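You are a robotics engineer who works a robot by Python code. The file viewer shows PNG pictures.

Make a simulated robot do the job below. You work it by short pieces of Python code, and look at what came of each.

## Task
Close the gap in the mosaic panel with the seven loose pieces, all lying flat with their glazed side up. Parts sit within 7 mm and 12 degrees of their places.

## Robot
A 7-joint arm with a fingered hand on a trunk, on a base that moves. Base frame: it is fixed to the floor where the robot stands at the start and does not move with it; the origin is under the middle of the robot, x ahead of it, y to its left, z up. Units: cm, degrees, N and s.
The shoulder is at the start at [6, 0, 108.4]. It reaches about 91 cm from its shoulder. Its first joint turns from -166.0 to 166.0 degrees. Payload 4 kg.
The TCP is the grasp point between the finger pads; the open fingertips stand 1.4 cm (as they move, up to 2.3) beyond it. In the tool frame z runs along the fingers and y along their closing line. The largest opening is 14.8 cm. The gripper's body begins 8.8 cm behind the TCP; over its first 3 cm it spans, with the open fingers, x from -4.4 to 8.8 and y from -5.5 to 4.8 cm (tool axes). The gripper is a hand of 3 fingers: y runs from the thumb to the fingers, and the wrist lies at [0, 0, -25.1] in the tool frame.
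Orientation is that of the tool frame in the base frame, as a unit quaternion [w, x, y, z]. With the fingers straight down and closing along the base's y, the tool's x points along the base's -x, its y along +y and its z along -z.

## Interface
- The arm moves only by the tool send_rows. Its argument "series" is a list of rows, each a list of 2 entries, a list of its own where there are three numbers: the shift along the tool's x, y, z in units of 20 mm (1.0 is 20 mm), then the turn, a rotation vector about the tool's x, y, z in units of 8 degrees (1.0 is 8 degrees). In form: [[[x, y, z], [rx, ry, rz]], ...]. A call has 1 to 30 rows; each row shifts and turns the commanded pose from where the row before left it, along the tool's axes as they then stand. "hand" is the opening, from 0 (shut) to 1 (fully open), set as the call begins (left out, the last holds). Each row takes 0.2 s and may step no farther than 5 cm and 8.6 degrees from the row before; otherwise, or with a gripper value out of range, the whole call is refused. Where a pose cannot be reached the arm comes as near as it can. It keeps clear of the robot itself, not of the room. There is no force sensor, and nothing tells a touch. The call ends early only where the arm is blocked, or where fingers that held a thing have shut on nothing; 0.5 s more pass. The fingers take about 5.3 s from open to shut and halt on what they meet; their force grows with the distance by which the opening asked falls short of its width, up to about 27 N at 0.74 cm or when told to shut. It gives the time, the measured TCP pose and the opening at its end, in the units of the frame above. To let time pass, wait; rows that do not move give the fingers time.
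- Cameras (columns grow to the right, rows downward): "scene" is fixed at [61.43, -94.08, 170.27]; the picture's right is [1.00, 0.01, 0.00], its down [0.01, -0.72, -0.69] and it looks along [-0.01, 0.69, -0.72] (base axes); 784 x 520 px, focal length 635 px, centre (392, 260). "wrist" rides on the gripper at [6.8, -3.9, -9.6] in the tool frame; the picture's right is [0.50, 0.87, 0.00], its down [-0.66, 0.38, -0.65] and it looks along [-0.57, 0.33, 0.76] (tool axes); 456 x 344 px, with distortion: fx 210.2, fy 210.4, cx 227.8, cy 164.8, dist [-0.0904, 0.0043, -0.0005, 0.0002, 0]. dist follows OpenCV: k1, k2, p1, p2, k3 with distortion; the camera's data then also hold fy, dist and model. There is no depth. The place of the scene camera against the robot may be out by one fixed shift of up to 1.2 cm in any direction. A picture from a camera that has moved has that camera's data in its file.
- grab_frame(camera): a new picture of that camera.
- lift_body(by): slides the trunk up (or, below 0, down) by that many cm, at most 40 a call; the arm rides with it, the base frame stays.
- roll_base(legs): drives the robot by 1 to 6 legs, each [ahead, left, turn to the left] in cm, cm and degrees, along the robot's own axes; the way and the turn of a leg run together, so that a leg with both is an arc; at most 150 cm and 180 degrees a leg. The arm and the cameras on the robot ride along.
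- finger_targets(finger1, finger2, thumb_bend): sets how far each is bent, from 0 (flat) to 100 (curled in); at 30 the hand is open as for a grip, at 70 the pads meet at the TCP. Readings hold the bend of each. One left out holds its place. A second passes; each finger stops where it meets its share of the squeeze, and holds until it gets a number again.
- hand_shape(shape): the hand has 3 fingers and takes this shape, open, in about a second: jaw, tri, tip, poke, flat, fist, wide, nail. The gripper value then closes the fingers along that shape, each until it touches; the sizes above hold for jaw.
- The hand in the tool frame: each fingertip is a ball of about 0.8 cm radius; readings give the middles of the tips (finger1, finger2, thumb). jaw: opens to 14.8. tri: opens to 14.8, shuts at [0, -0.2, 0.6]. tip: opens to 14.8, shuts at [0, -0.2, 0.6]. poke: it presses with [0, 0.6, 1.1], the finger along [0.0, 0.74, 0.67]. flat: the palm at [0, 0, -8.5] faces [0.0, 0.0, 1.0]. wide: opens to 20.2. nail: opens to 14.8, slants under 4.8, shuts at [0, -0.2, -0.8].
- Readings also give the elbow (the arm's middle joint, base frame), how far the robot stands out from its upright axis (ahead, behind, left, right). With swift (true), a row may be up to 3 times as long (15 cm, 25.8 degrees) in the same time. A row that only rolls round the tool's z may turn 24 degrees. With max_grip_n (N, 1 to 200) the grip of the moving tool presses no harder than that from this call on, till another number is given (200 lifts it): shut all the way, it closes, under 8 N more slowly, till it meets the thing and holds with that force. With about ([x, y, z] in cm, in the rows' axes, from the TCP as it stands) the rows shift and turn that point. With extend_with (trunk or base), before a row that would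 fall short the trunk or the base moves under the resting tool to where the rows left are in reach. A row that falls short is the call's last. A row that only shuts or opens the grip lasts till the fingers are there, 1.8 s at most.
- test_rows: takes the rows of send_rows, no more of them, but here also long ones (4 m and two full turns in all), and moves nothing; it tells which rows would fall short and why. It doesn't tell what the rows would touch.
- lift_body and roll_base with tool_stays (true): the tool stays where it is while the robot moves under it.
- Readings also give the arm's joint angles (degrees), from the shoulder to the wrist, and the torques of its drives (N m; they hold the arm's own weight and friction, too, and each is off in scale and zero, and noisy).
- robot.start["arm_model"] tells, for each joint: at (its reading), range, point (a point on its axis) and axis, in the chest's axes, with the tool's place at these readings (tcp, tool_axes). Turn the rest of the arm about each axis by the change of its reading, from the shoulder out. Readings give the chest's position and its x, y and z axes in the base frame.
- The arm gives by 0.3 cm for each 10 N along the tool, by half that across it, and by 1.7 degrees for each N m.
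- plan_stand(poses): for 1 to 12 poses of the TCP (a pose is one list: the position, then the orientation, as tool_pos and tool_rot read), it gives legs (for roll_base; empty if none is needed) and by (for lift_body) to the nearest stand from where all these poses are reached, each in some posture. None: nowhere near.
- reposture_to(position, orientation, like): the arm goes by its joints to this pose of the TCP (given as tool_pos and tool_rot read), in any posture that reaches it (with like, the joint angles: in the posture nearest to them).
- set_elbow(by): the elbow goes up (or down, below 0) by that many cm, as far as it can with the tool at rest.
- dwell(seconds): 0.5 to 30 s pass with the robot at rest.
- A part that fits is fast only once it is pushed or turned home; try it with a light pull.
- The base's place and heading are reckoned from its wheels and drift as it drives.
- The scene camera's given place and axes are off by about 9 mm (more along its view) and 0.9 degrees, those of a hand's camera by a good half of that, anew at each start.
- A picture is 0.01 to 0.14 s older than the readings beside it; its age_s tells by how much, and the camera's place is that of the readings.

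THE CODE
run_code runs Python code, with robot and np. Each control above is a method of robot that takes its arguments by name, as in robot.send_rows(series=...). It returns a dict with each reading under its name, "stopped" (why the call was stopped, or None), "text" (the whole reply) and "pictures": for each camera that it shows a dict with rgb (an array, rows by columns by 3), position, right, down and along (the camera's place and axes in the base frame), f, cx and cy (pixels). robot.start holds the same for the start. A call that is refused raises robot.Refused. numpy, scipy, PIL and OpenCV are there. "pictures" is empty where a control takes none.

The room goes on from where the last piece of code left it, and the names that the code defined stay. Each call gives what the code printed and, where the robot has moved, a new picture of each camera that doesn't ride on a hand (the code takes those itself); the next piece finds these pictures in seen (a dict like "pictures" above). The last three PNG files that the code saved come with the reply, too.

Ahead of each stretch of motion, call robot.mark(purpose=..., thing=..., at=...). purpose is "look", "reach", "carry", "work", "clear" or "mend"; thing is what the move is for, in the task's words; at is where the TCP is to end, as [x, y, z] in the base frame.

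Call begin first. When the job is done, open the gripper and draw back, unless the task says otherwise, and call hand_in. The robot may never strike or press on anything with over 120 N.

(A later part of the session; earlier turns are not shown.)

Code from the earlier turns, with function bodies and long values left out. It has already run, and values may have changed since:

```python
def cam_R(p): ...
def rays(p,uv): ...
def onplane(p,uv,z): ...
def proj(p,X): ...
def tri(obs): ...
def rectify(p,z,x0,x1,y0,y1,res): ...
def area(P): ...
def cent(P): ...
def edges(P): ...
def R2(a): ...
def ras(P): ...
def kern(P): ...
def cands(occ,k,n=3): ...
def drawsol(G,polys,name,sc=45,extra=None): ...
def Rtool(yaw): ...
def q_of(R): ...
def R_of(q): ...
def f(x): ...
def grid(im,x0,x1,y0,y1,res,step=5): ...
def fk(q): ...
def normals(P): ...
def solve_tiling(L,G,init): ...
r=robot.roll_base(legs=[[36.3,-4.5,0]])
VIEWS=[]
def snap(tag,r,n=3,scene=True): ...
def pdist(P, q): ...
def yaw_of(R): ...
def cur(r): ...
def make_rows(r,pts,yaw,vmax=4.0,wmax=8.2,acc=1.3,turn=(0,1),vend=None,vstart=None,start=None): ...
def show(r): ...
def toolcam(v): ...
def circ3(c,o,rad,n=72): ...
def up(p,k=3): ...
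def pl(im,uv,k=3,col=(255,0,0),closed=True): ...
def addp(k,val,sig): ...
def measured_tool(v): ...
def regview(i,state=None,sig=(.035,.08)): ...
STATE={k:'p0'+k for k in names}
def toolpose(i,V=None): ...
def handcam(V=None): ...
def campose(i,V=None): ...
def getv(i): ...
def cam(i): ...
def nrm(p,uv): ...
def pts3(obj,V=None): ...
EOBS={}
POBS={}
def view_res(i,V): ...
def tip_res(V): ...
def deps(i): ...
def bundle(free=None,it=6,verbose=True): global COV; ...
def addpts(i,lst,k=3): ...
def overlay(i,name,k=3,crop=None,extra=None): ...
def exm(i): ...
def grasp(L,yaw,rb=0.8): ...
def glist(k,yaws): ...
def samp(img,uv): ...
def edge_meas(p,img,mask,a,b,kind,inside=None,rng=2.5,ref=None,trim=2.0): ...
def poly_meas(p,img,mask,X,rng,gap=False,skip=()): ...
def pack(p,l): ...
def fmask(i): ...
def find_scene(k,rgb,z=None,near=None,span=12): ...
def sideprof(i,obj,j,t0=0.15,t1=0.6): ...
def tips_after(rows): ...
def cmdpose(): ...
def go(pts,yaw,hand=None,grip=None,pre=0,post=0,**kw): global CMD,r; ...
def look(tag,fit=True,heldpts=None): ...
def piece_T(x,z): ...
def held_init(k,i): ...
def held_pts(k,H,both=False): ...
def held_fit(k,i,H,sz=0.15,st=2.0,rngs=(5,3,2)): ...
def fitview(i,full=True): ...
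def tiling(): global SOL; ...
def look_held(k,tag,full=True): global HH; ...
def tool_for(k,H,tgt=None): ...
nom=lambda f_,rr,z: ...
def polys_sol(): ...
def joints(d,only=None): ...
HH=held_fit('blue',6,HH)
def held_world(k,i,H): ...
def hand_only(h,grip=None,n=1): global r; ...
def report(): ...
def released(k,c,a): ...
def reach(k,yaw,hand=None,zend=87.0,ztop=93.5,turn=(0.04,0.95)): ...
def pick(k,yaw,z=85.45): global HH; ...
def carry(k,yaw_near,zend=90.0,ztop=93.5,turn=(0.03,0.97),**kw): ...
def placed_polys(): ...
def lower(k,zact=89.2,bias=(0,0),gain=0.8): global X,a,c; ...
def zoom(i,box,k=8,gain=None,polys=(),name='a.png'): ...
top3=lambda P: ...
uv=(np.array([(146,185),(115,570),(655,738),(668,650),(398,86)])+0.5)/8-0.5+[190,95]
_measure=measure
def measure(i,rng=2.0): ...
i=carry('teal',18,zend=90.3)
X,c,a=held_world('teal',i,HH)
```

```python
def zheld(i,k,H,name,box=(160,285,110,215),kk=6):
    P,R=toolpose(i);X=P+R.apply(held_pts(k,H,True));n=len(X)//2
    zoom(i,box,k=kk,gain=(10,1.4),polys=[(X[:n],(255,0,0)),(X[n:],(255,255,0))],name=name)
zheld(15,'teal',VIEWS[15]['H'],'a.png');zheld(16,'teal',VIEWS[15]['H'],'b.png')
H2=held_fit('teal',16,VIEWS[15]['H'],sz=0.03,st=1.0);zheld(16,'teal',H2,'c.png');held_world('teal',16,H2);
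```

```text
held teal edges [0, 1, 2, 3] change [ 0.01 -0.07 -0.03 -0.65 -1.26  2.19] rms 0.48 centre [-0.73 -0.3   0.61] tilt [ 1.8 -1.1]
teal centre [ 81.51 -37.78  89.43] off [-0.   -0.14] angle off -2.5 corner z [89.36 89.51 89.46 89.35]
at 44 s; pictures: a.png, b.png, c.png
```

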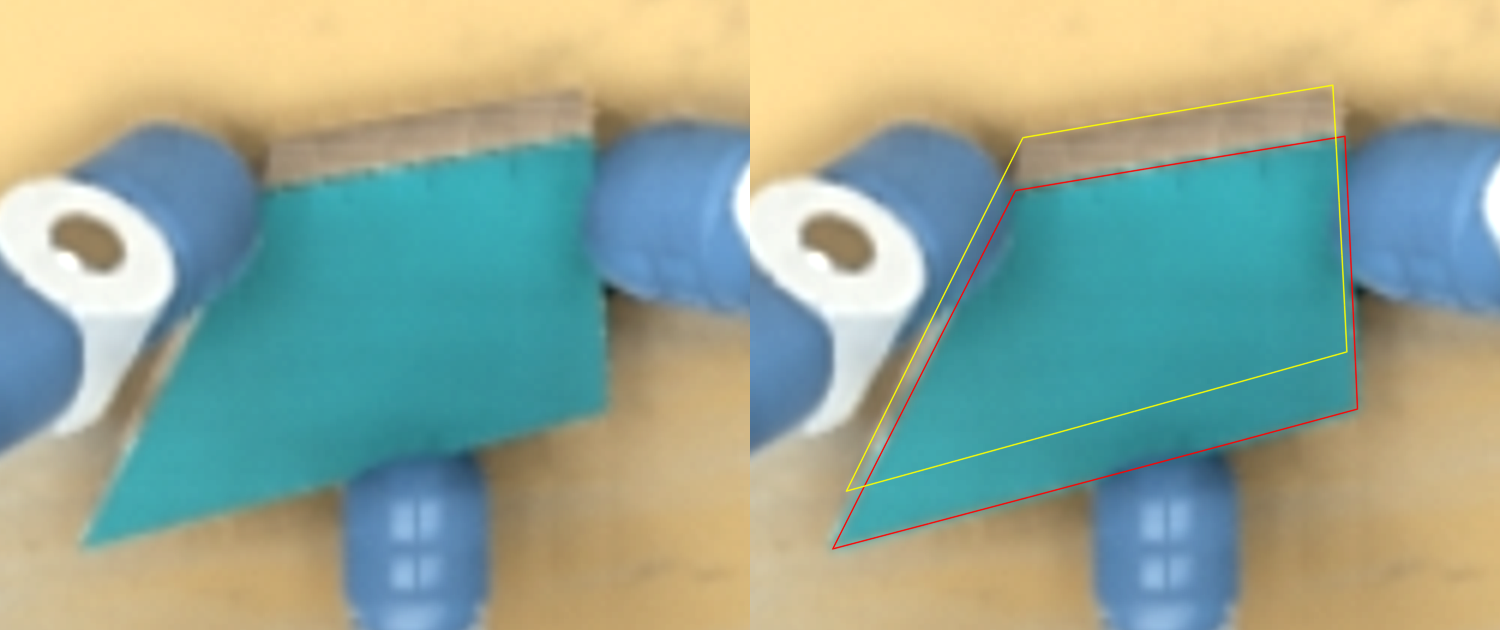

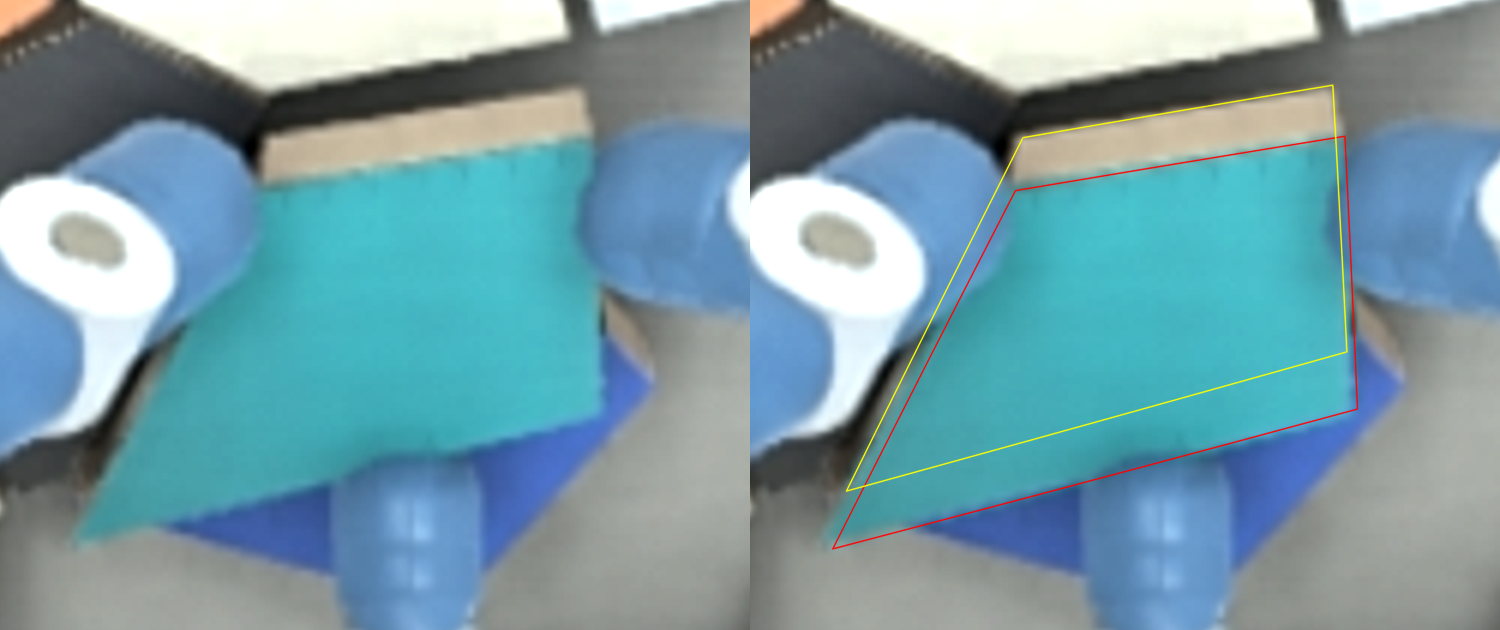

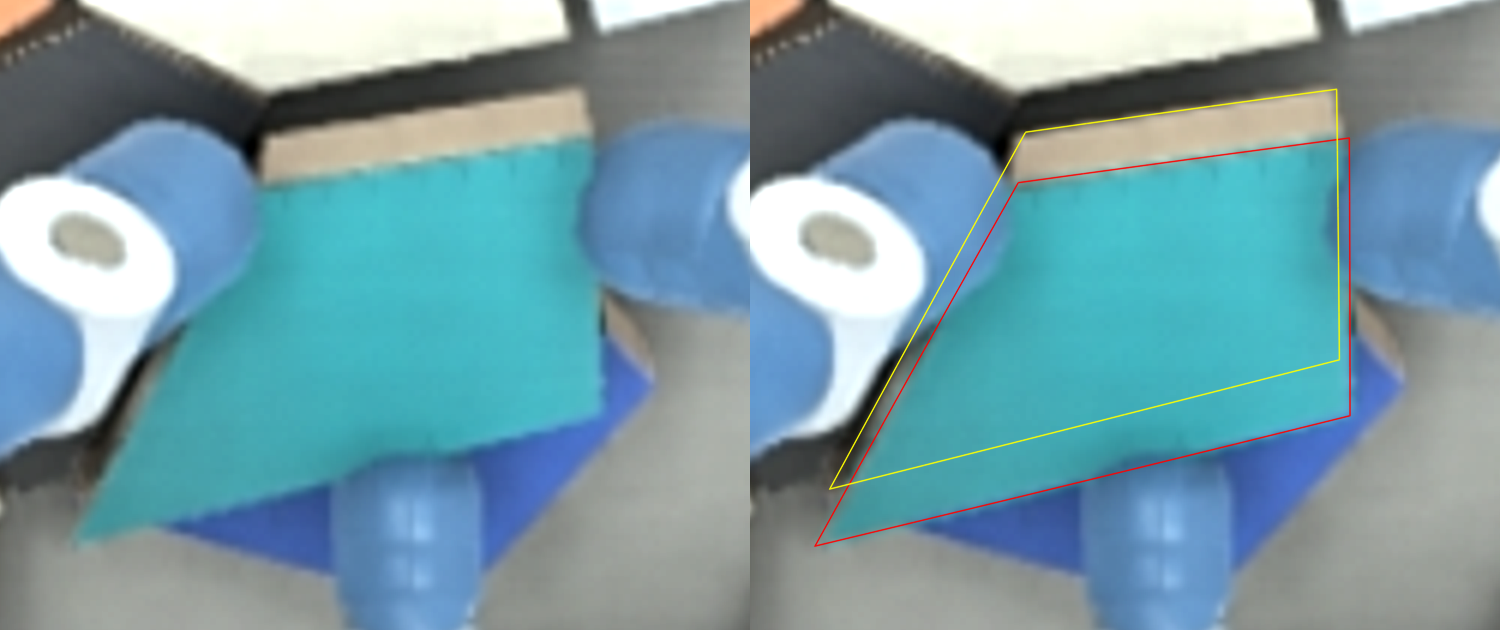

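```python
_edge_meas=edge_meas
_cache={}
def edge_meas(p,img,mask,a,b,kind,inside=None,rng=2.5,ref=None,trim=2.0):
    if ref is not None and ref.max()-ref.min()>55:
        tr=lambda m:(lambda Y:(m-Y)*1.6+Y*0.3)((m@[.3,.59,.11])[...,None])
        if _cache.get('id') is not img: _cache.update(id=img,im=tr(img))
        return _edge_meas(p,_cache['im']*0.8,mask,a,b,kind,inside,rng,tr(ref)*0.8,trim)
    return _edge_meas(p,img,mask,a,b,kind,inside,rng,ref,trim)
for j in list(EOBS): measure(j,2)
bundle(it=3);tiling();report();joints(polys_sol())
H1=held_fit('teal',15,VIEWS[15]['H'],sz=0.01,st=0.3)
HH=held_fit('teal',16,H1,sz=0.03,st=0.8);zheld(16,'teal',HH,'c.png');X,c,a=held_world('teal',16,HH)
joints(dict(placed_polys(),teal=X[:,:2]),'teal');joints(dict(placed_polys(),teal=polys_sol()['teal']),'teal')
def look_held(k,tag,full=True):
    global HH
    v=snap(tag,r);i=len(VIEWS)-1;regview(i);HH=held_fit(k,i,HH,sz=0.03,st=0.8);fitview(i,full);v['H']=HH
    P,R=toolpose(i)
    overlay(i,'w.png',extra=lambda im,p,kk:pl(im,proj(p,P+R.apply(held_pts(k,HH))),kk,(0,255,255)));zheld(i,k,HH,'c.png',box=(150,310,80,225),kk=5);return i
```

```text
{13: (80, 0.27), 's': (162, 0.68), 's2': (6, 0.38), 0: (120, 0.79), 1: (92, 0.66), 2: (98, 1.17), 3: (48, 0.42), 4: (46, 0.41), 5: (58, 0.58), 6: (84, 0.45), 7: (78, 0.22), 8: (86, 0.25), 9: (76, 0.71), 10: (62, 0.47), 11: (68, 0.25), 12: (64, 0.26), 14: (14, 0.25), 15: (8, 0.23), 16: (102, 0.43), 'tips': (31, 0.5)}
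he [ 0.7  -0.63 -0.16 -0.64  0.45 -0.09] +- [0.02 0.02 0.04 0.02 0.03 0.03]
sc [ 0.03 -0.16 -0.39  0.43  0.34 -0.66] +- [0.09 0.06 0.13 0.05 0.05 0.03]
z [84.75 87.78] +- [0.04 0.04]
dz [-0.01] +- [0.01]
rb [0.88] +- [0.02]
joint [0.353 0.283] rms 0.033 max 0.101
{'blue': (37.9, [83.87, -34.66]), 'white': (140.0, [88.83, -33.38]), 'yellow': (187.2, [82.59, -29.91]), 'teal': (51.8, [81.5, -37.63]), 'red': (197.5, [76.83, -34.69]), 'green': (225.5, [77.03, -29.35]), 'black': (7.2, [84.43, -40.47])}
blue off mm [-0.4  0.1] deg 0.5
black off mm [-1. -0.] deg -1.8
green0-G14: [3.6, 2.8]  green1-G15: [3.0, 2.6]  green2-G0: [3.2, 2.8]  red3-G1: [2.8, 2.7]  red5-G3: [3.1, 3.0]  teal3-G4: [2.7, 3.0]  black5-G5: [2.5, 2.8]  black0-G6: [2.9, 3.0]  black1-G7: [2.7, 2.7]  white5-G9: [2.8, 2.3]  white0-G10: [2.9, 2.4]  white1-G11: [2.4, 3.0]  yellow0-G12: [2.9, 3.4]  yellow1-G13: [2.6, 2.6]  green3-red2: [3.1, 4.5]  green4-yellow2: [3.4, 3.8]  red1-yellow3: [3.1, 4.0]  red0-blue3: [3.2, 3.8]  red6-teal2: [3.1, 4.0]  teal1-blue0: [3.4, 3.7]  teal0-black4: [3.5, 3.6]  blue1-white3: [3.5, 3.5]  blue2-yellow4: [3.3, 3.9]  yellow5-white2: [3.0, 3.4]  
held teal edges [0, 1, 2, 3] change [-0.01  0.01  0.    0.01  0.01  0.36] rms 0.13 centre [-0.75 -0.22  0.64] tilt [ 0.5 -0.5]
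held teal edges [0, 1, 2, 3] change [-0.01 -0.06 -0.01 -0.4  -0.21  0.92] rms 0.3 centre [-0.76 -0.29  0.63] tilt [ 0.7 -0.9]
teal centre [ 81.54 -37.76  89.41] off [ 0.03 -0.13] angle off -1.6 corner z [89.38 89.41 89.45 89.4 ]
teal3-G4: [2.6, 1.9]  teal1-blue0: [6.0, 3.8]  teal0-black4: [1.3, 1.6]  
teal3-G4: [2.7, 3.0]  teal1-blue0: [3.7, 3.4]  teal0-black4: [2.2, 4.1]
at 44 s; pictures: c.png
```

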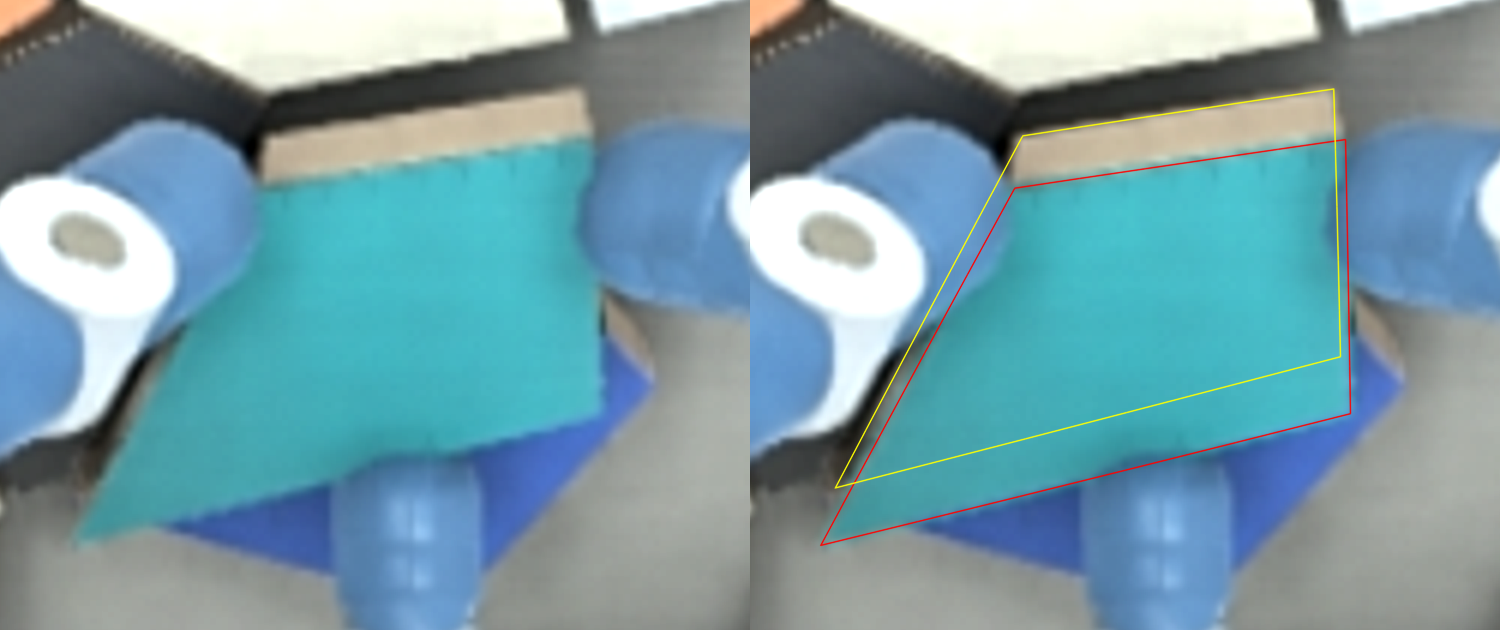

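```python
def lower(k,zcmd=89.7,bias=(0,0),gain=0.8,abias=0):
    global X,c,a
    i=len(VIEWS)-1;P,R=toolpose(i);X,c,a=held_world(k,i,HH)
    da=(np.degrees(SOL[k][0])+abias-a+180)%360-180
    d=SOL[k][1]+bias-(P[:2]+R2(np.radians(da))@(c-P)[:2])
    go([np.r_[CMD[0][:2]+gain*d,zcmd]],CMD[2]+da,vstart=0.3,vend=0.2)
    i=look_held(k,k+' down');X,c,a=held_world(k,i,HH);joints(dict(placed_polys(),**{k:X[:,:2]}),k);return i
i=lower('teal',89.72,abias=-0.4)
```

```text
teal centre [ 81.54 -37.76  89.41] off [ 0.03 -0.13] angle off -1.6 corner z [89.38 89.41 89.45 89.4 ]
3 rows; aim [ 80.72 -37.57  89.72] 19.07
t 44.5 stop None pos [ 80.72 -37.58  89.65] yaw 18.89 lean [0.11 0.02] w 4.07 bend [59.0, 60.0, 59.0] 
 tips [[2.6, 1.29, 0.46], [-2.38, 1.3, 0.48], [0.06, -2.79, 0.71]] 
 q [55.0, 46.7, 21.4, 91.9, -21.6, 45.4, -133.9] tau [-0.32, -16.2, 1.73, -5.28, -0.07, -0.05, 0.0] 
 chest [35.82, -4.24, 114.43] elbow [58.09, -25.88, 135.07]
view 17 teal down [array([ 75.51, -43.54,  99.16]), array([ 75.51, -43.54,  99.16]), array([ 75.51, -43.54,  99.16])]
held teal edges [0, 1, 2, 3] change [ 0.04 -0.01 -0.02 -0.57 -0.73 -1.34] rms 0.51 centre [-0.73 -0.29  0.6 ] tilt [ 1.4 -1.5]
he [ 0.7  -0.64 -0.17 -0.65  0.45 -0.08] z [84.76 87.79]
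view 17 94 0.33 tool [ 80.76 -37.63  89.62] 18.94 [0.14 0.11] corr [ 0.04 -0.04 -0.03  0.06  0.07  0.01]
teal centre [ 81.55 -37.67  89.02] off [ 0.05 -0.04] angle off 1.1 corner z [88.93 89.1  89.07 88.93]
teal3-G4: [2.2, 3.1]  teal1-blue0: [3.0, 4.0]  teal0-black4: [1.3, 4.4]
at 45 s; pictures: scene, w.png, c.png
```

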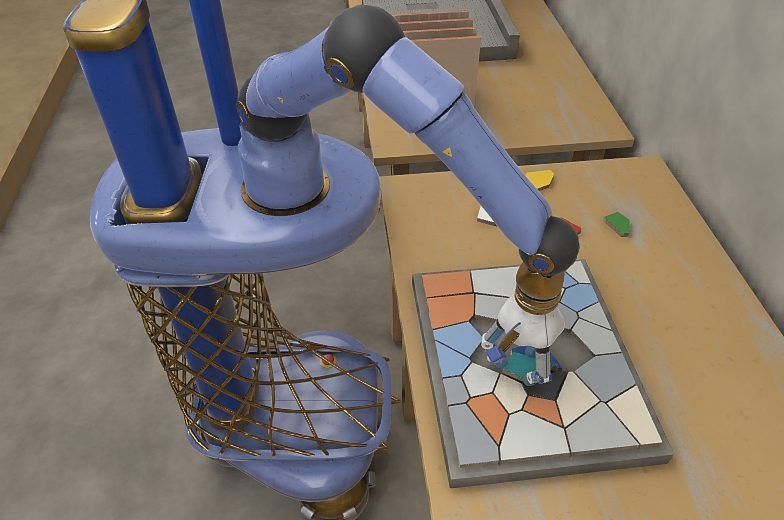

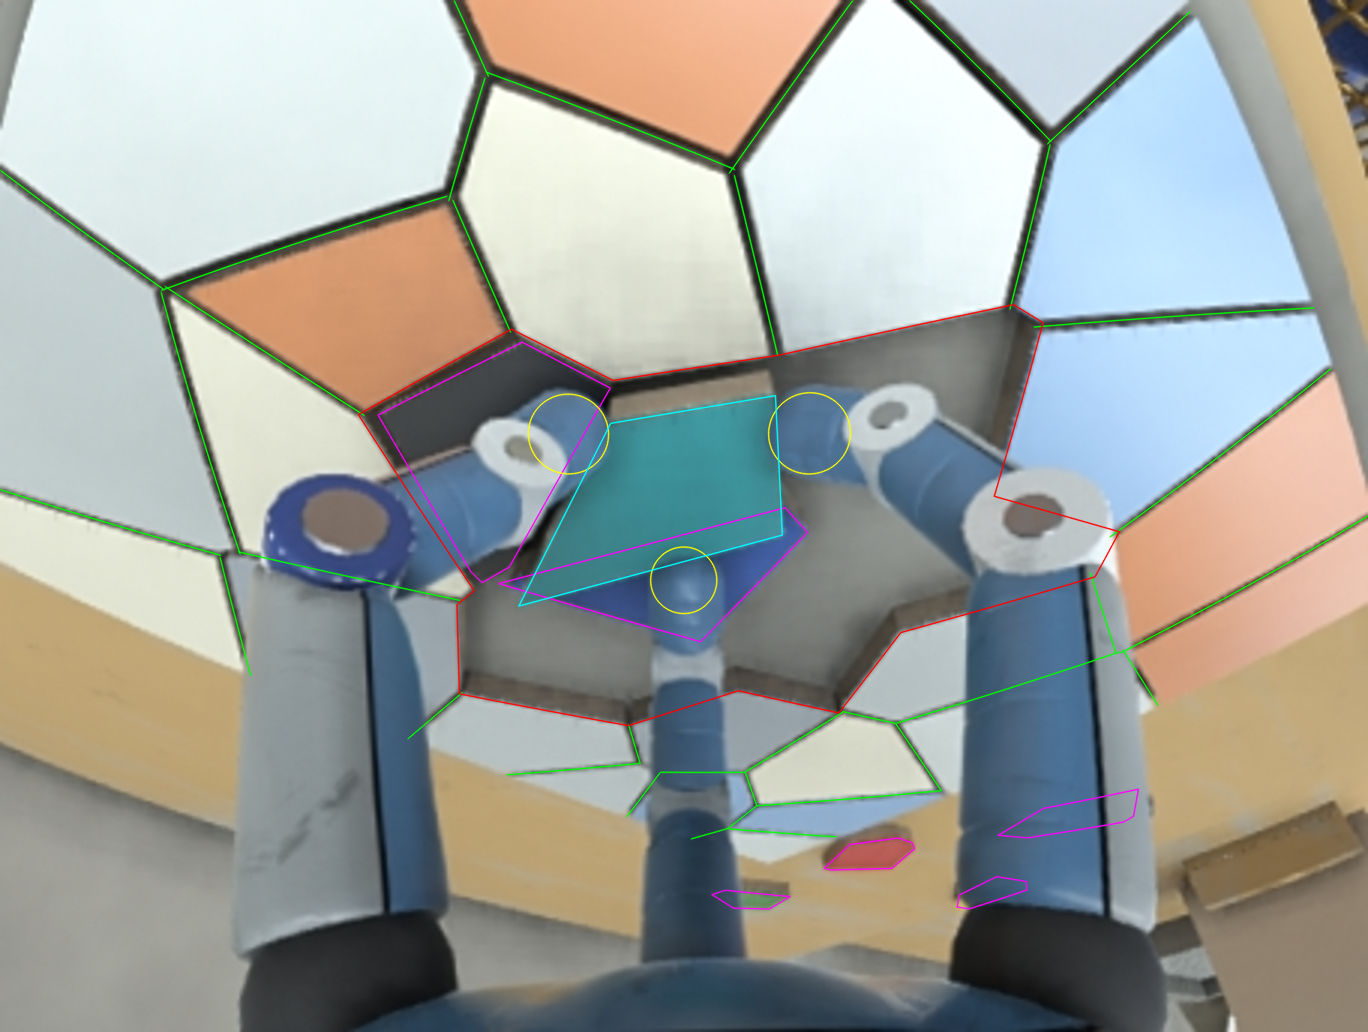

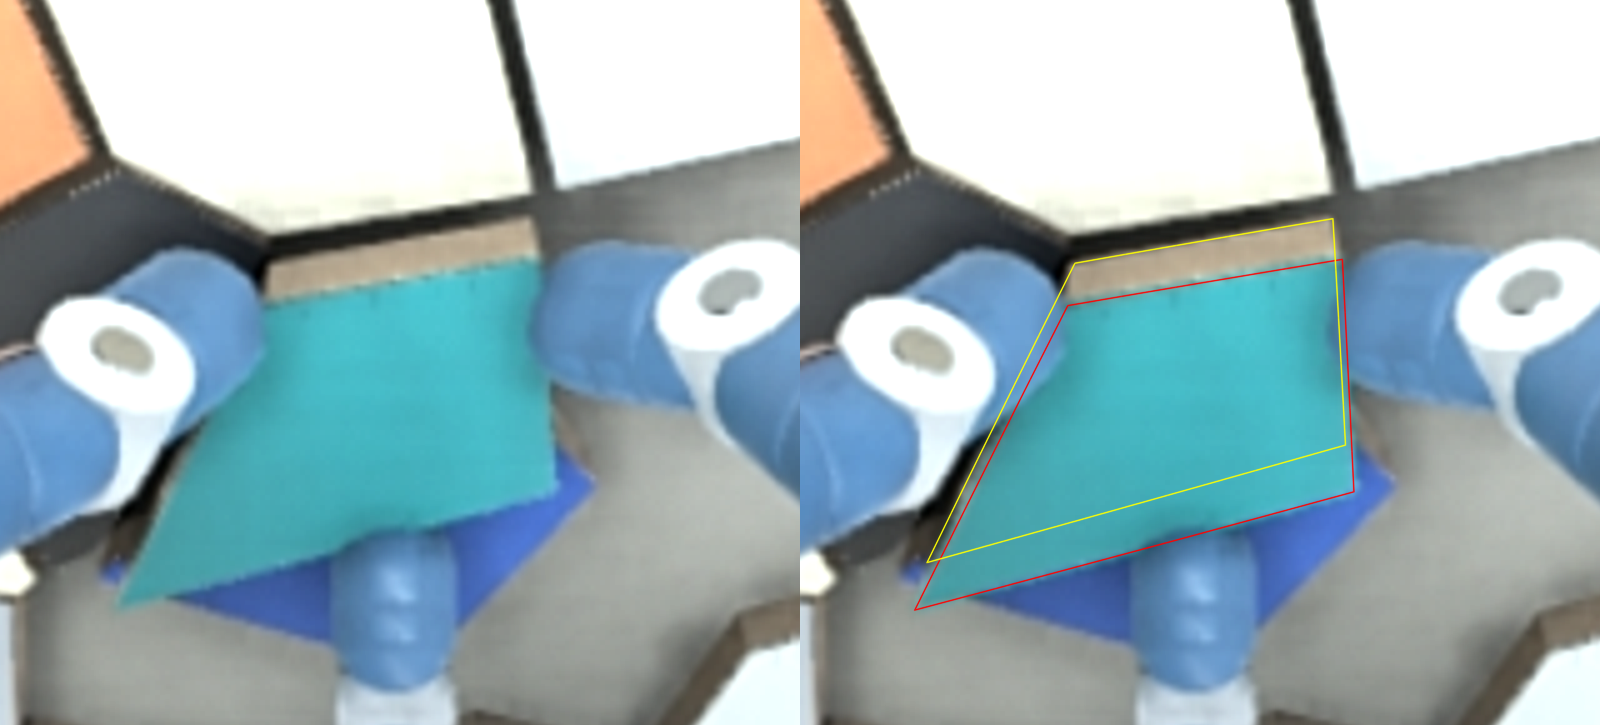

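```python
i=lower('teal',89.6,abias=0,gain=1.0,bias=(-0.01,0.02))
```

```text
teal centre [ 81.55 -37.67  89.02] off [ 0.05 -0.04] angle off 1.1 corner z [88.93 89.1  89.07 88.93]
3 rows; aim [ 80.67 -37.5   89.6 ] 18.0
t 45.4 stop None pos [ 80.53 -37.54  89.68] yaw 18.06 lean [0.1  0.13] w 4.07 bend [59.0, 60.0, 59.0] 
 tips [[2.38, 1.29, 0.56], [-2.38, 1.3, 0.48], [-0.06, -2.83, 0.62]] 
 q [55.0, 46.6, 21.2, 92.1, -21.5, 45.2, -133.2] tau [-0.23, -16.44, 1.71, -5.24, -0.1, 0.07, -0.1] 
 chest [35.81, -4.23, 114.43] elbow [58.09, -25.88, 135.07]
view 18 teal down [array([ 75.39, -43.47,  99.13]), array([ 75.39, -43.47,  99.13]), array([ 75.39, -43.47,  99.13])]
held teal edges [0, 1, 2, 3] change [ 0.01 -0.01 -0.01 -0.09 -0.24  0.1 ] rms 0.4 centre [-0.72 -0.3   0.59] tilt [ 1.6 -1.6]
he [ 0.71 -0.65 -0.18 -0.65  0.45 -0.08] z [84.77 87.81]
view 18 98 0.32 tool [ 80.66 -37.63  89.57] 18.06 [0.12 0.1 ] corr [ 0.06 -0.06 -0.06 -0.02 -0.05  0.03]
teal centre [ 81.44 -37.69  88.98] off [-0.06 -0.06] angle off 0.1 corner z [88.88 89.08 89.04 88.89]
teal3-G4: [2.0, 2.3]  teal1-blue0: [4.3, 4.1]  teal0-black4: [1.7, 3.7]
at 45 s; pictures: scene, w.png, c.png
```

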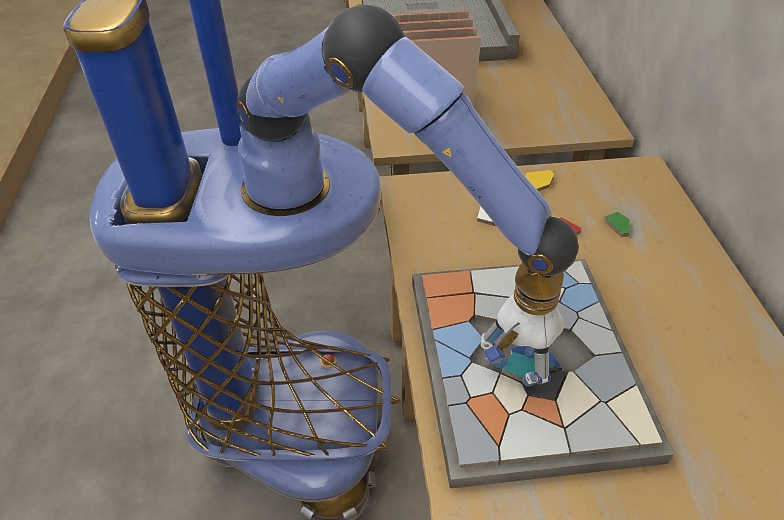

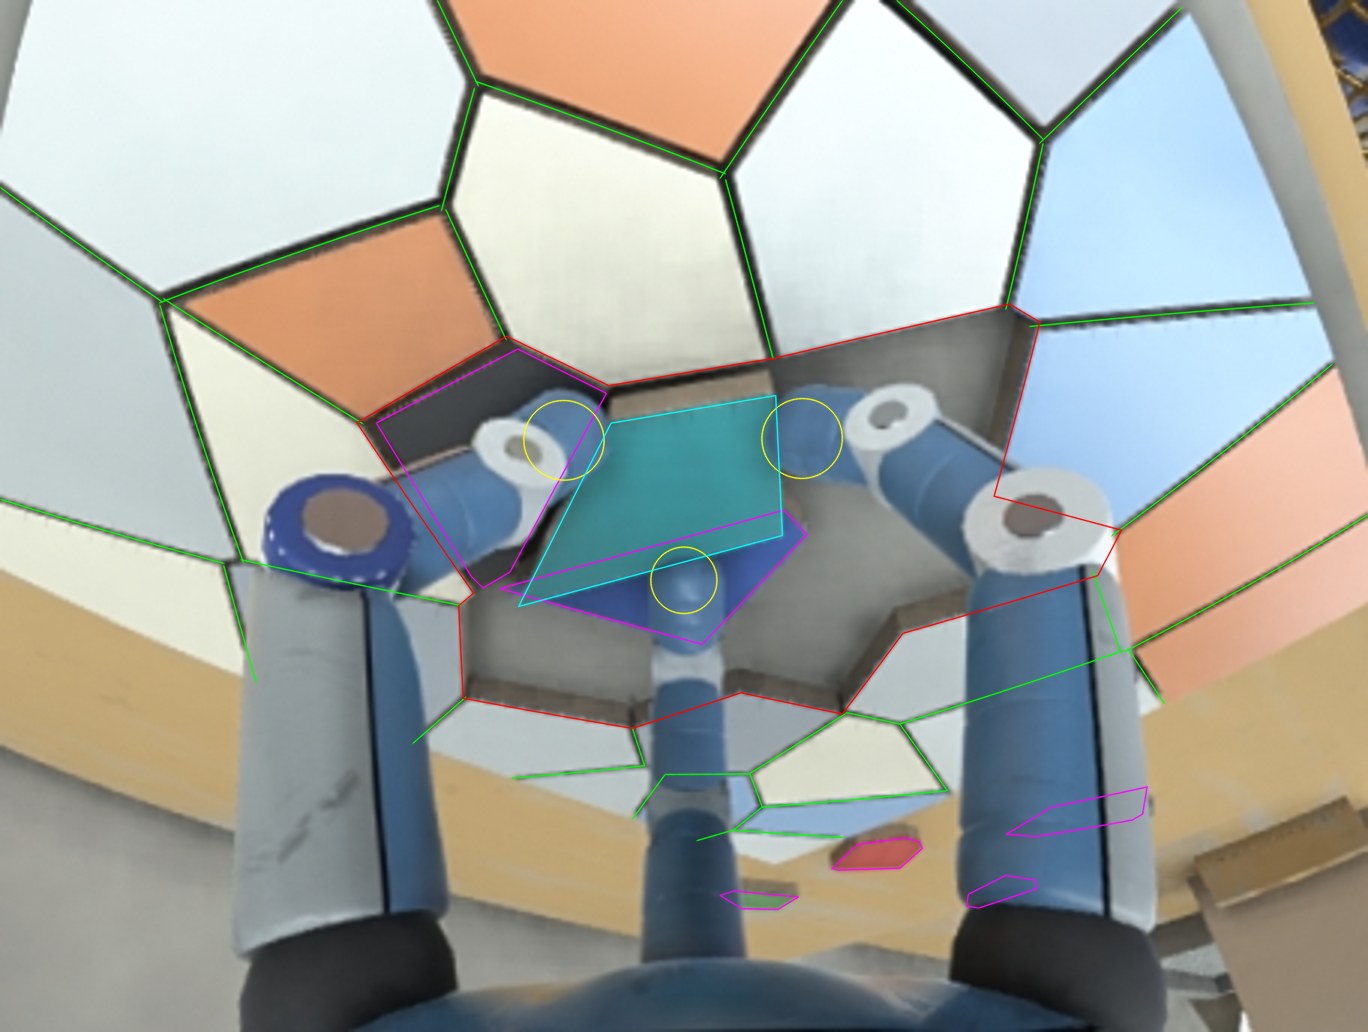

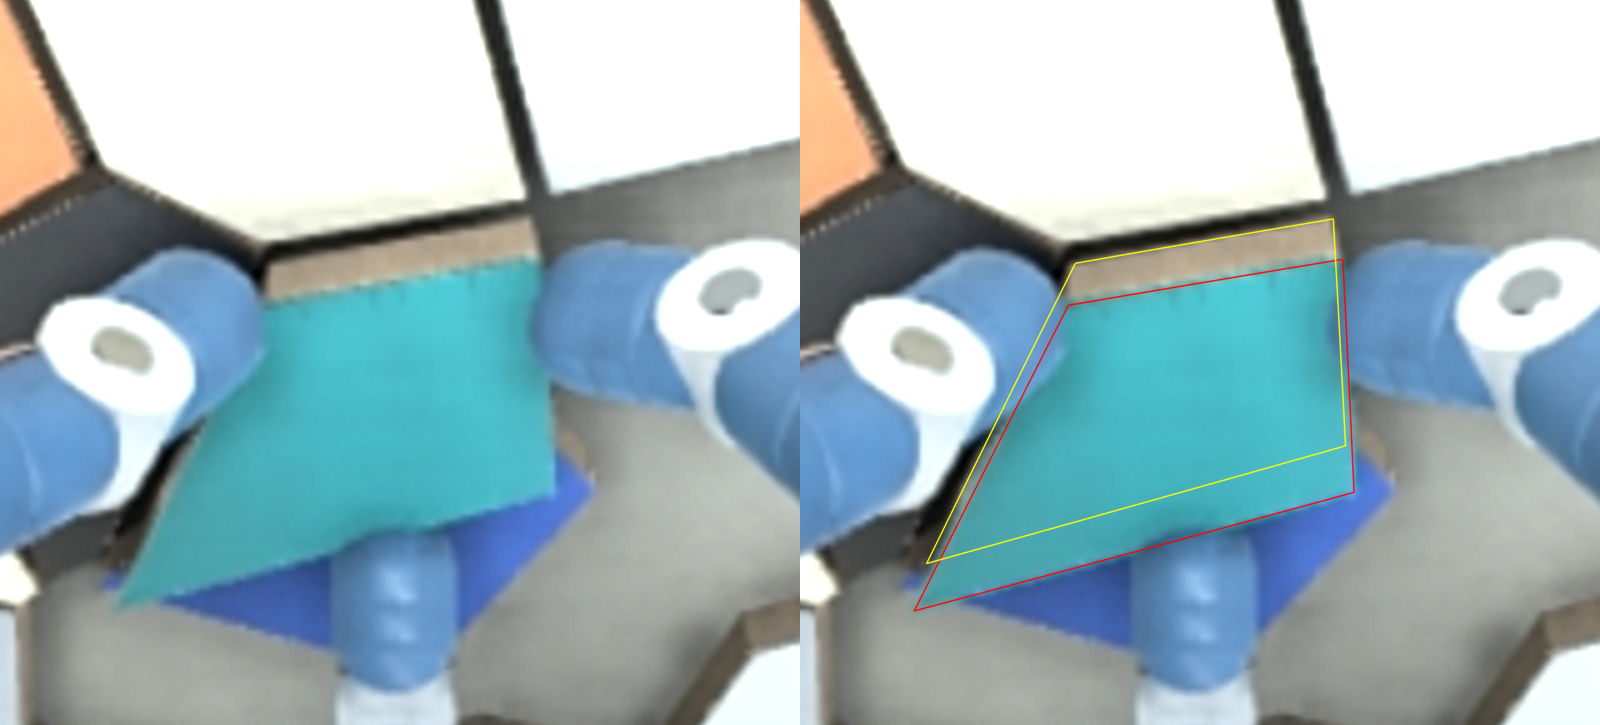

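```python
def release(k,h):
    robot.mark(purpose='clear',thing=k+' loose piece',at=CMD[0].round(2).tolist())
    hand_only(h)
    i=released(k,c,a);joints(placed_polys(),k)
    zoom(i,(150,310,80,225),k=5,gain=(10,1.2),polys=[(pts3(o),(255,0,0)) for o in STATE.values() if o[1]=='1'],name='c.png');return i
i=release('teal',0.37)
glist('red',range(12,30,2))
```

```text
t 46.6 stop None pos [ 80.53 -37.54  89.7 ] yaw 18.06 lean [0.1  0.13] w 5.45 bend [56.0, 55.0, 55.0] 
 tips [[3.01, 1.71, 0.52], [-2.96, 1.67, 0.56], [-0.01, -3.58, 0.62]] 
 q [55.0, 46.6, 21.2, 92.1, -21.5, 45.3, -133.2] tau [-0.43, -16.38, 1.81, -5.07, -0.05, -0.02, -0.03] 
 chest [35.8, -4.23, 114.43] elbow [58.09, -25.88, 135.07]
view 19 released teal [array([ 75.39, -43.47,  99.14]), array([ 75.39, -43.47,  99.14]), array([ 75.39, -43.47,  99.14])]
he [ 0.72 -0.66 -0.18 -0.65  0.44 -0.08] z [84.78 87.82]
view 19 106 0.31 tool [ 80.65 -37.62  89.59] 18.1 [0.11 0.1 ] corr [ 0.05 -0.05 -0.05 -0.02 -0.04  0.05]
joint [0.349 0.284] rms 0.031 max 0.092
{'blue': (37.9, [83.83, -34.66]), 'white': (140.0, [88.78, -33.37]), 'yellow': (187.2, [82.54, -29.91]), 'teal': (51.8, [81.47, -37.63]), 'red': (197.4, [76.79, -34.69]), 'green': (225.4, [77.0, -29.35]), 'black': (7.2, [84.39, -40.46])}
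blue off mm [-0.4  0.1] deg 0.6
teal off mm [-0.3  0.1] deg 1.5
black off mm [-1. -0.] deg -1.8
dz [-0.01339136]
teal3-G4: [1.9, 3.1]  teal1-blue0: [2.5, 3.9]  teal0-black4: [2.0, 5.4]  
   12 [94.62 -2.52] 3.54 [-1.  4. 25.] 12.7 [0, 5, 3] 0.21
   14 [94.61 -2.49] 3.52 [-3.  2. 23.] 10.1 [0, 5, 3] 0.31
   16 [94.6  -2.46] 3.51 [-5. -0. 21.] 7.5 [0, 5, 3] 0.41
   18 [94.58 -2.43] 3.5 [-7. -2. 19.] 4.9 [0, 5, 3] 0.5
   20 [94.57 -2.4 ] 3.49 [-9. -4. 17.] 2.3 [0, 5, 3] 0.6
   22 [94.56 -2.37] 3.49 [-11.  -6.  15.] 0.3 [0, 5, 3] 0.6
   24 [94.55 -2.34] 3.49 [-13.  -8.  13.] 2.9 [0, 5, 3] 0.51
   26 [94.53 -2.31] 3.5 [-15. -10.  11.] 5.5 [0, 5, 3] 0.41
   28 [94.52 -2.28] 3.51 [-17. -12.   9.] 8.1 [0, 5, 3] 0.31
at 47 s; pictures: scene, w.png, c.png
```

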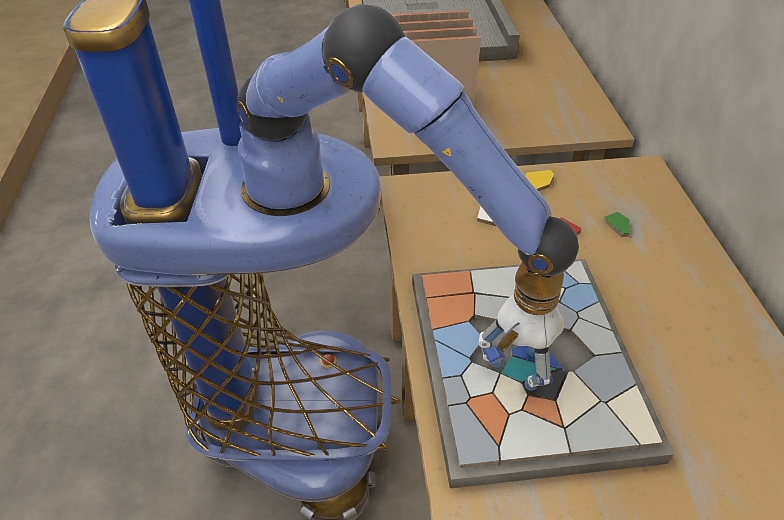

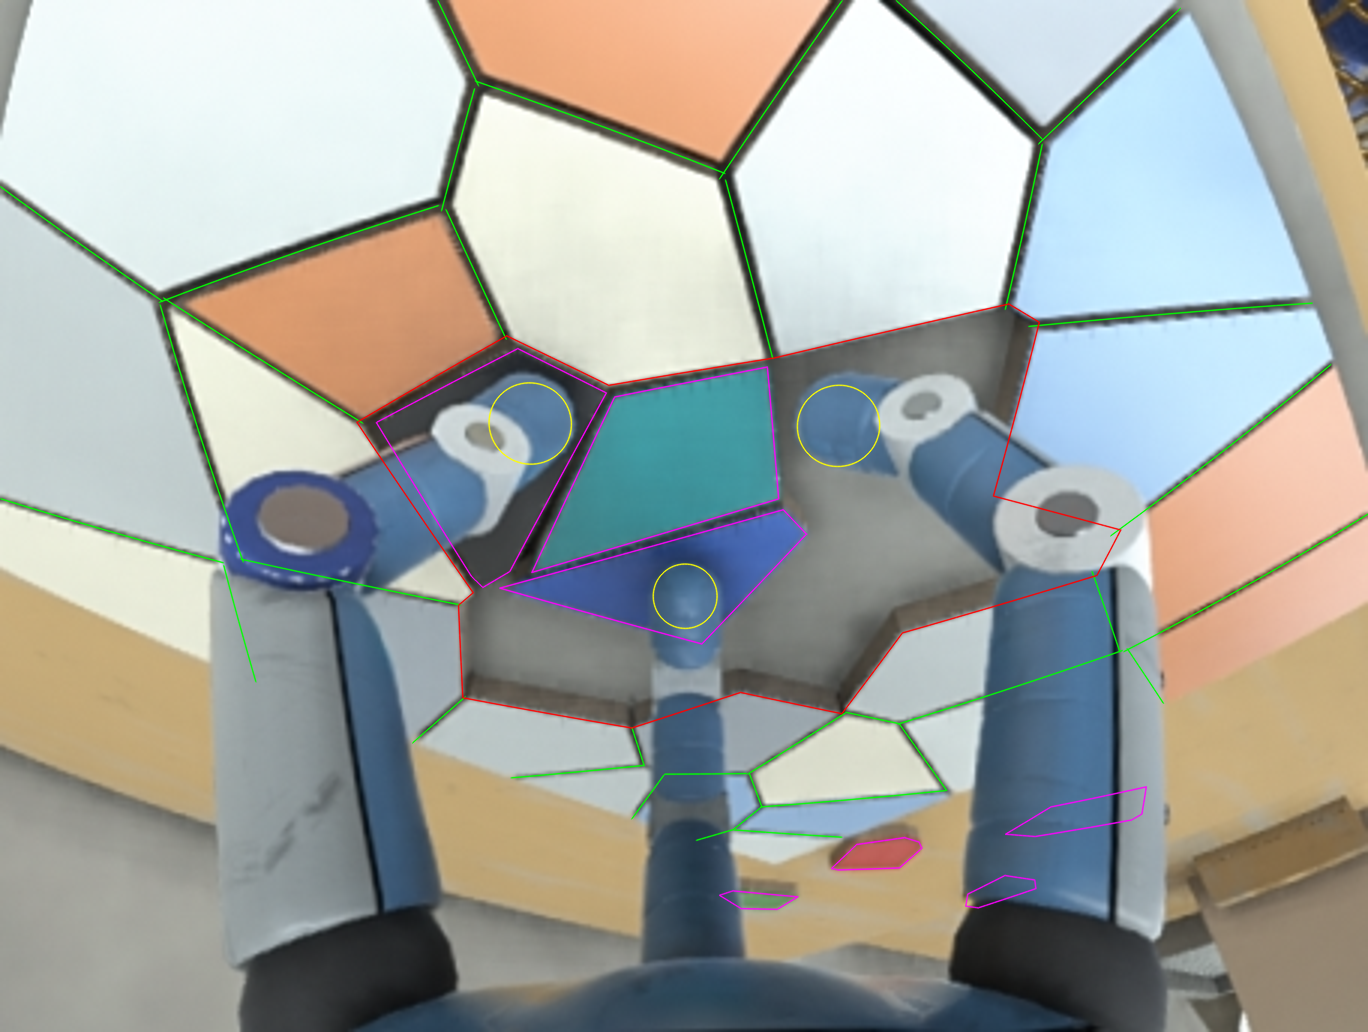

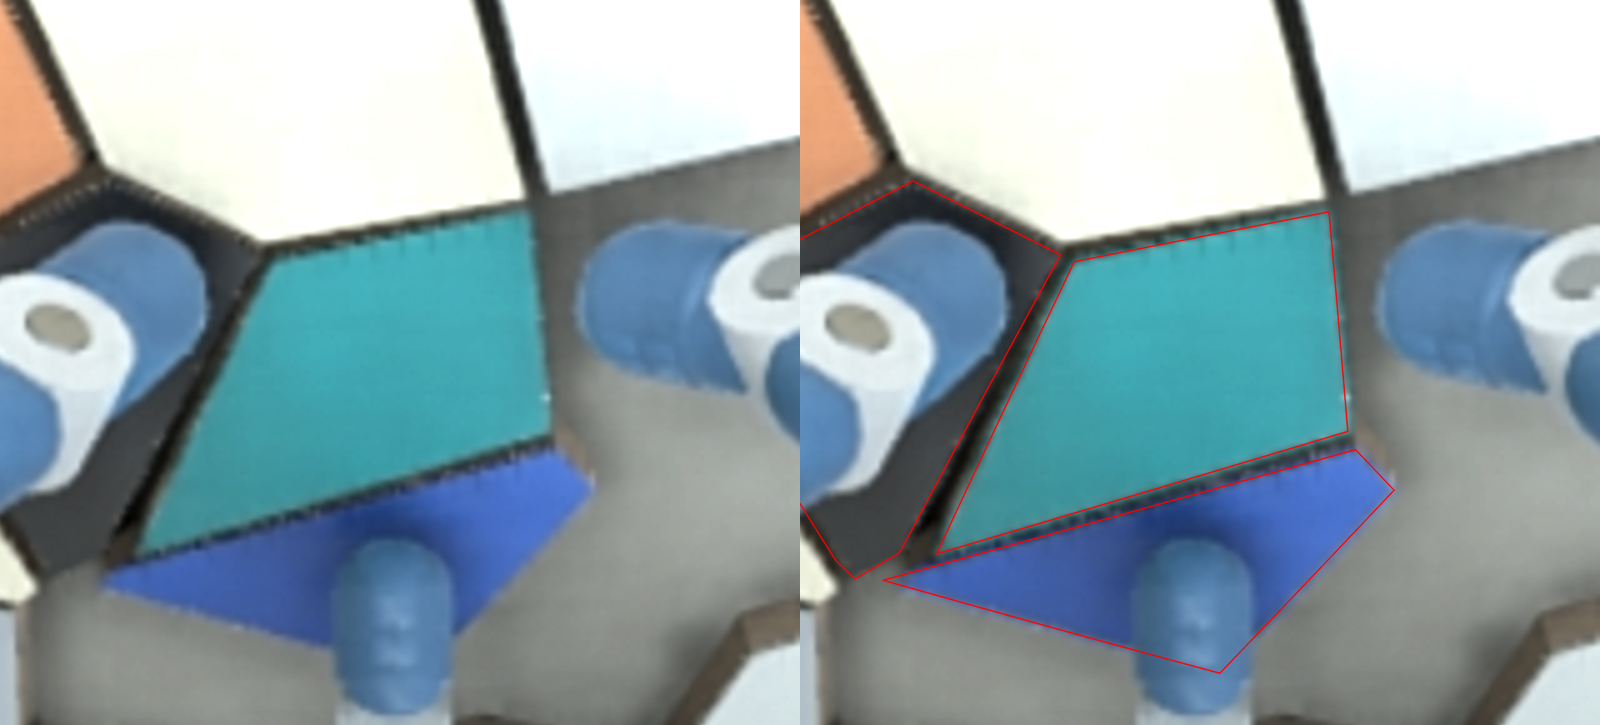

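```python
i=reach('red',21,hand=0.46)
```

```text
16 rows; aim [94.57 -2.38 87.  ] 21
t 50.1 stop None pos [94.72 -2.36 87.08] yaw 20.73 lean [-0.23 -0.04] w 6.75 bend [52.0, 52.0, 52.0] 
 tips [[3.58, 2.05, 0.63], [-3.58, 2.18, 0.57], [0.02, -4.17, 0.63]] 
 q [11.6, 52.3, 21.4, 86.7, -23.9, 45.9, -92.3] tau [0.32, -17.01, 1.68, -4.55, -0.13, -0.03, -0.08] 
 chest [35.82, -4.21, 114.43] elbow [70.24, -8.91, 132.36]
view 20 over red [array([89.65, -8.51, 96.42]), array([89.65, -8.51, 96.42]), array([89.65, -8.51, 96.42])]
he [ 0.73 -0.66 -0.19 -0.65  0.44 -0.09] z [84.79 87.82]
view 20 28 0.3 tool [94.65 -2.44 86.89] 20.84 [-0.23 -0.09] corr [ 0.   -0.04 -0.05 -0.   -0.06  0.06]
edges seen [0 1 2 3 4 5 6]
   15 [94.59 -2.47] 3.53 [-5.  1. 22.] 8.1 [0, 5, 3] 0.42
   17 [94.58 -2.44] 3.51 [-7. -1. 20.] 5.6 [0, 5, 3] 0.51
   19 [94.56 -2.4 ] 3.51 [-9. -3. 18.] 2.9 [0, 5, 3] 0.6
   21 [94.55 -2.37] 3.5 [-11.  -5.  16.] 0.3 [0, 5, 3] 0.51
   23 [94.53 -2.34] 3.51 [-13.  -7.  14.] 2.3 [0, 5, 3] 0.41
   25 [94.52 -2.31] 3.51 [-15.  -9.  12.] 4.9 [0, 5, 3] 0.31
   27 [94.5  -2.28] 3.52 [-17. -11.  10.] 7.5 [0, 5, 3] 0.22
at 50 s; pictures: scene, w.png
```

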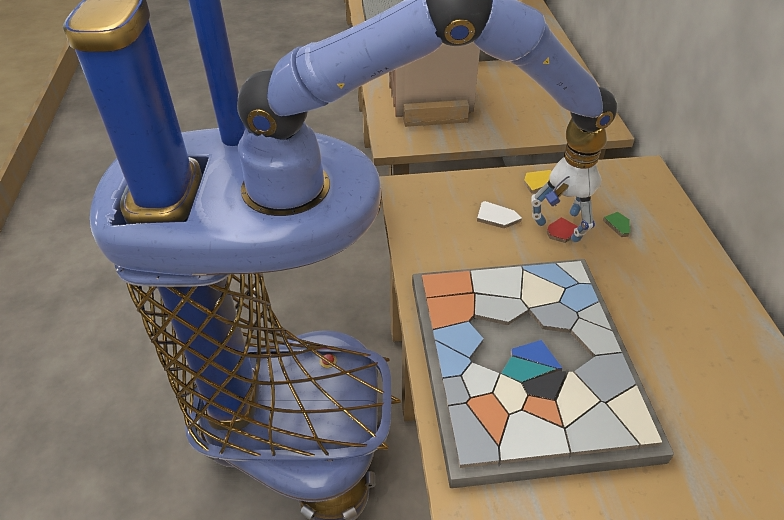

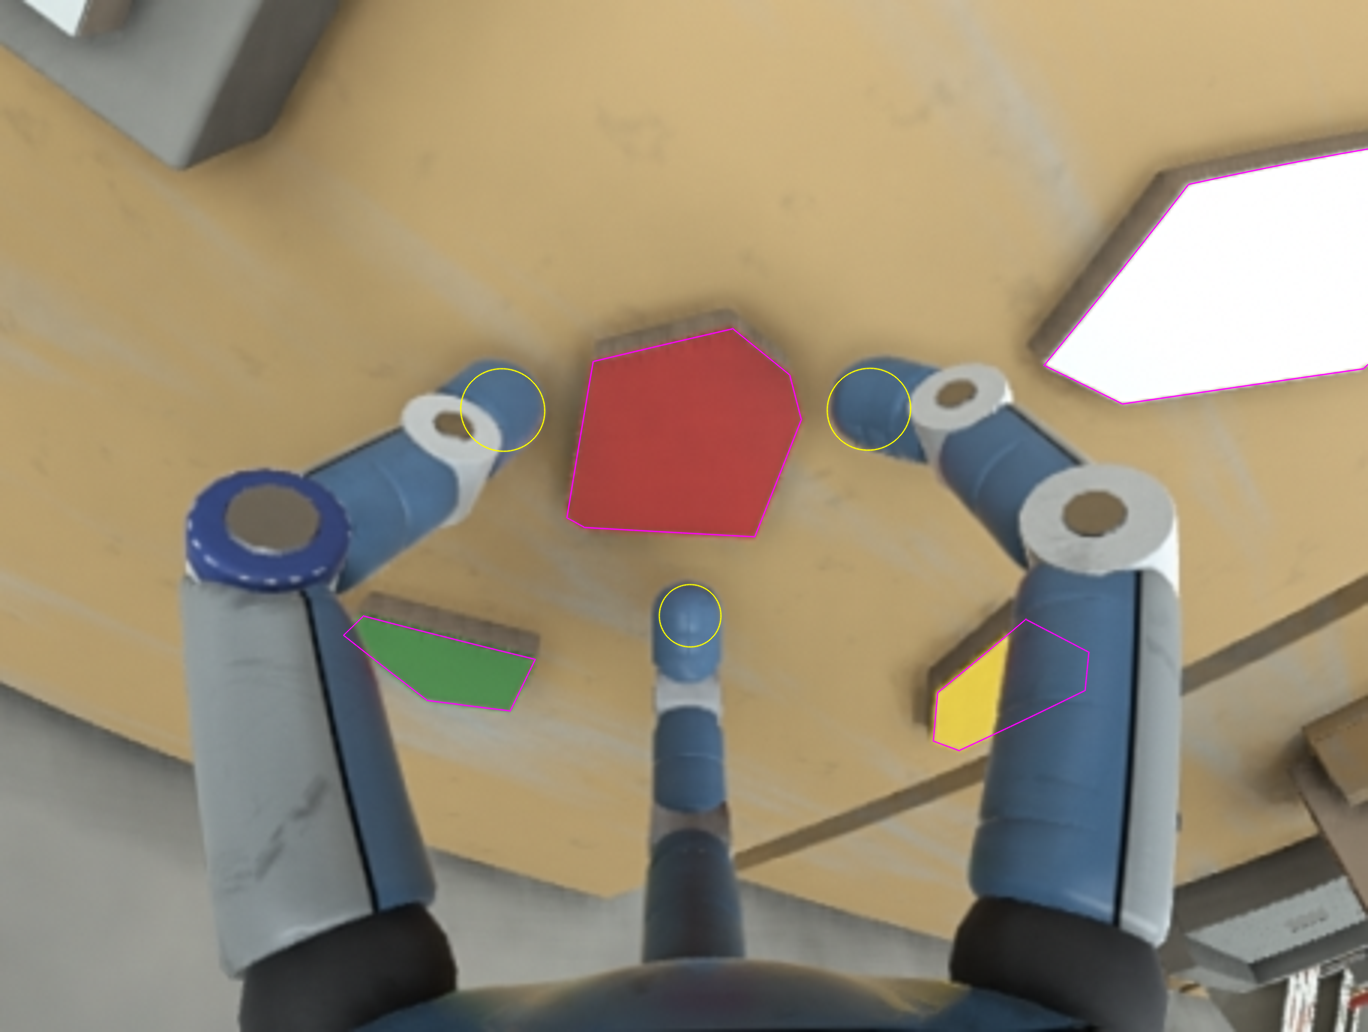

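```python
i=pick('red',20,z=85.62)
```

```text
3 rows; aim [94.56 -2.39 85.62] 20
t 51.0 stop None pos [94.62 -2.37 85.54] yaw 20.15 lean [-0.21 -0.15] w 6.75 bend [52.0, 52.0, 52.0] 
 tips [[3.58, 2.05, 0.63], [-3.58, 2.18, 0.57], [0.02, -4.17, 0.63]] 
 q [11.1, 53.7, 20.8, 86.6, -24.3, 44.4, -91.4] tau [-0.34, -17.6, 1.89, -4.79, -0.14, 0.0, -0.03] 
 chest [35.81, -4.21, 114.43] elbow [70.47, -9.13, 131.73]
t 52.3 stop None pos [94.62 -2.36 85.54] yaw 20.28 lean [-0.21 -0.15] w 5.05 bend [57.0, 57.0, 56.0] 
 tips [[2.78, 1.66, 0.68], [-2.78, 1.57, 0.56], [0.01, -3.3, 0.65]] 
 q [11.1, 53.7, 20.8, 86.7, -24.3, 44.4, -91.4] tau [-0.08, -17.3, 2.12, -5.11, -0.09, -0.02, -0.06] 
 chest [35.82, -4.22, 114.42] elbow [70.49, -9.04, 131.69]
view 21 grip red [array([89.5 , -8.44, 95.19]), array([89.5 , -8.44, 95.19]), array([89.5 , -8.44, 95.19])]
held red edges [1, 2, 3, 4, 5, 6] change [-0.   -0.03 -0.06 -0.29 -0.16  0.53] rms 0.42 centre [-0.22 -0.18  0.71] tilt [ 0.5 -0.4]
he [ 0.73 -0.67 -0.19 -0.65  0.44 -0.09] z [84.79 87.83]
view 21 14 0.2 tool [94.58 -2.4  85.52] 20.32 [-0.26 -0.18] corr [ 0.03 -0.   -0.04  0.01  0.01  0.03]
held red edges [1, 2, 3, 4, 5, 6] change [-0.04 -0.05 -0.02 -0.3  -0.14  0.47] rms 0.41 centre [-0.22 -0.18  0.71] tilt [ 0.5 -0.4]
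joint [0.349 0.29 ] rms 0.024 max 0.056
{'blue': (37.7, [83.85, -34.67]), 'white': (140.0, [88.78, -33.36]), 'yellow': (187.1, [82.54, -29.92]), 'teal': (51.6, [81.47, -37.63]), 'red': (197.0, [76.76, -34.7]), 'green': (225.5, [76.99, -29.35]), 'black': (7.1, [84.39, -40.46])}
(array([ 77.04697444, -34.70897853]), np.float64(218.1195366812735))
at 52 s; pictures: scene, w.png
```

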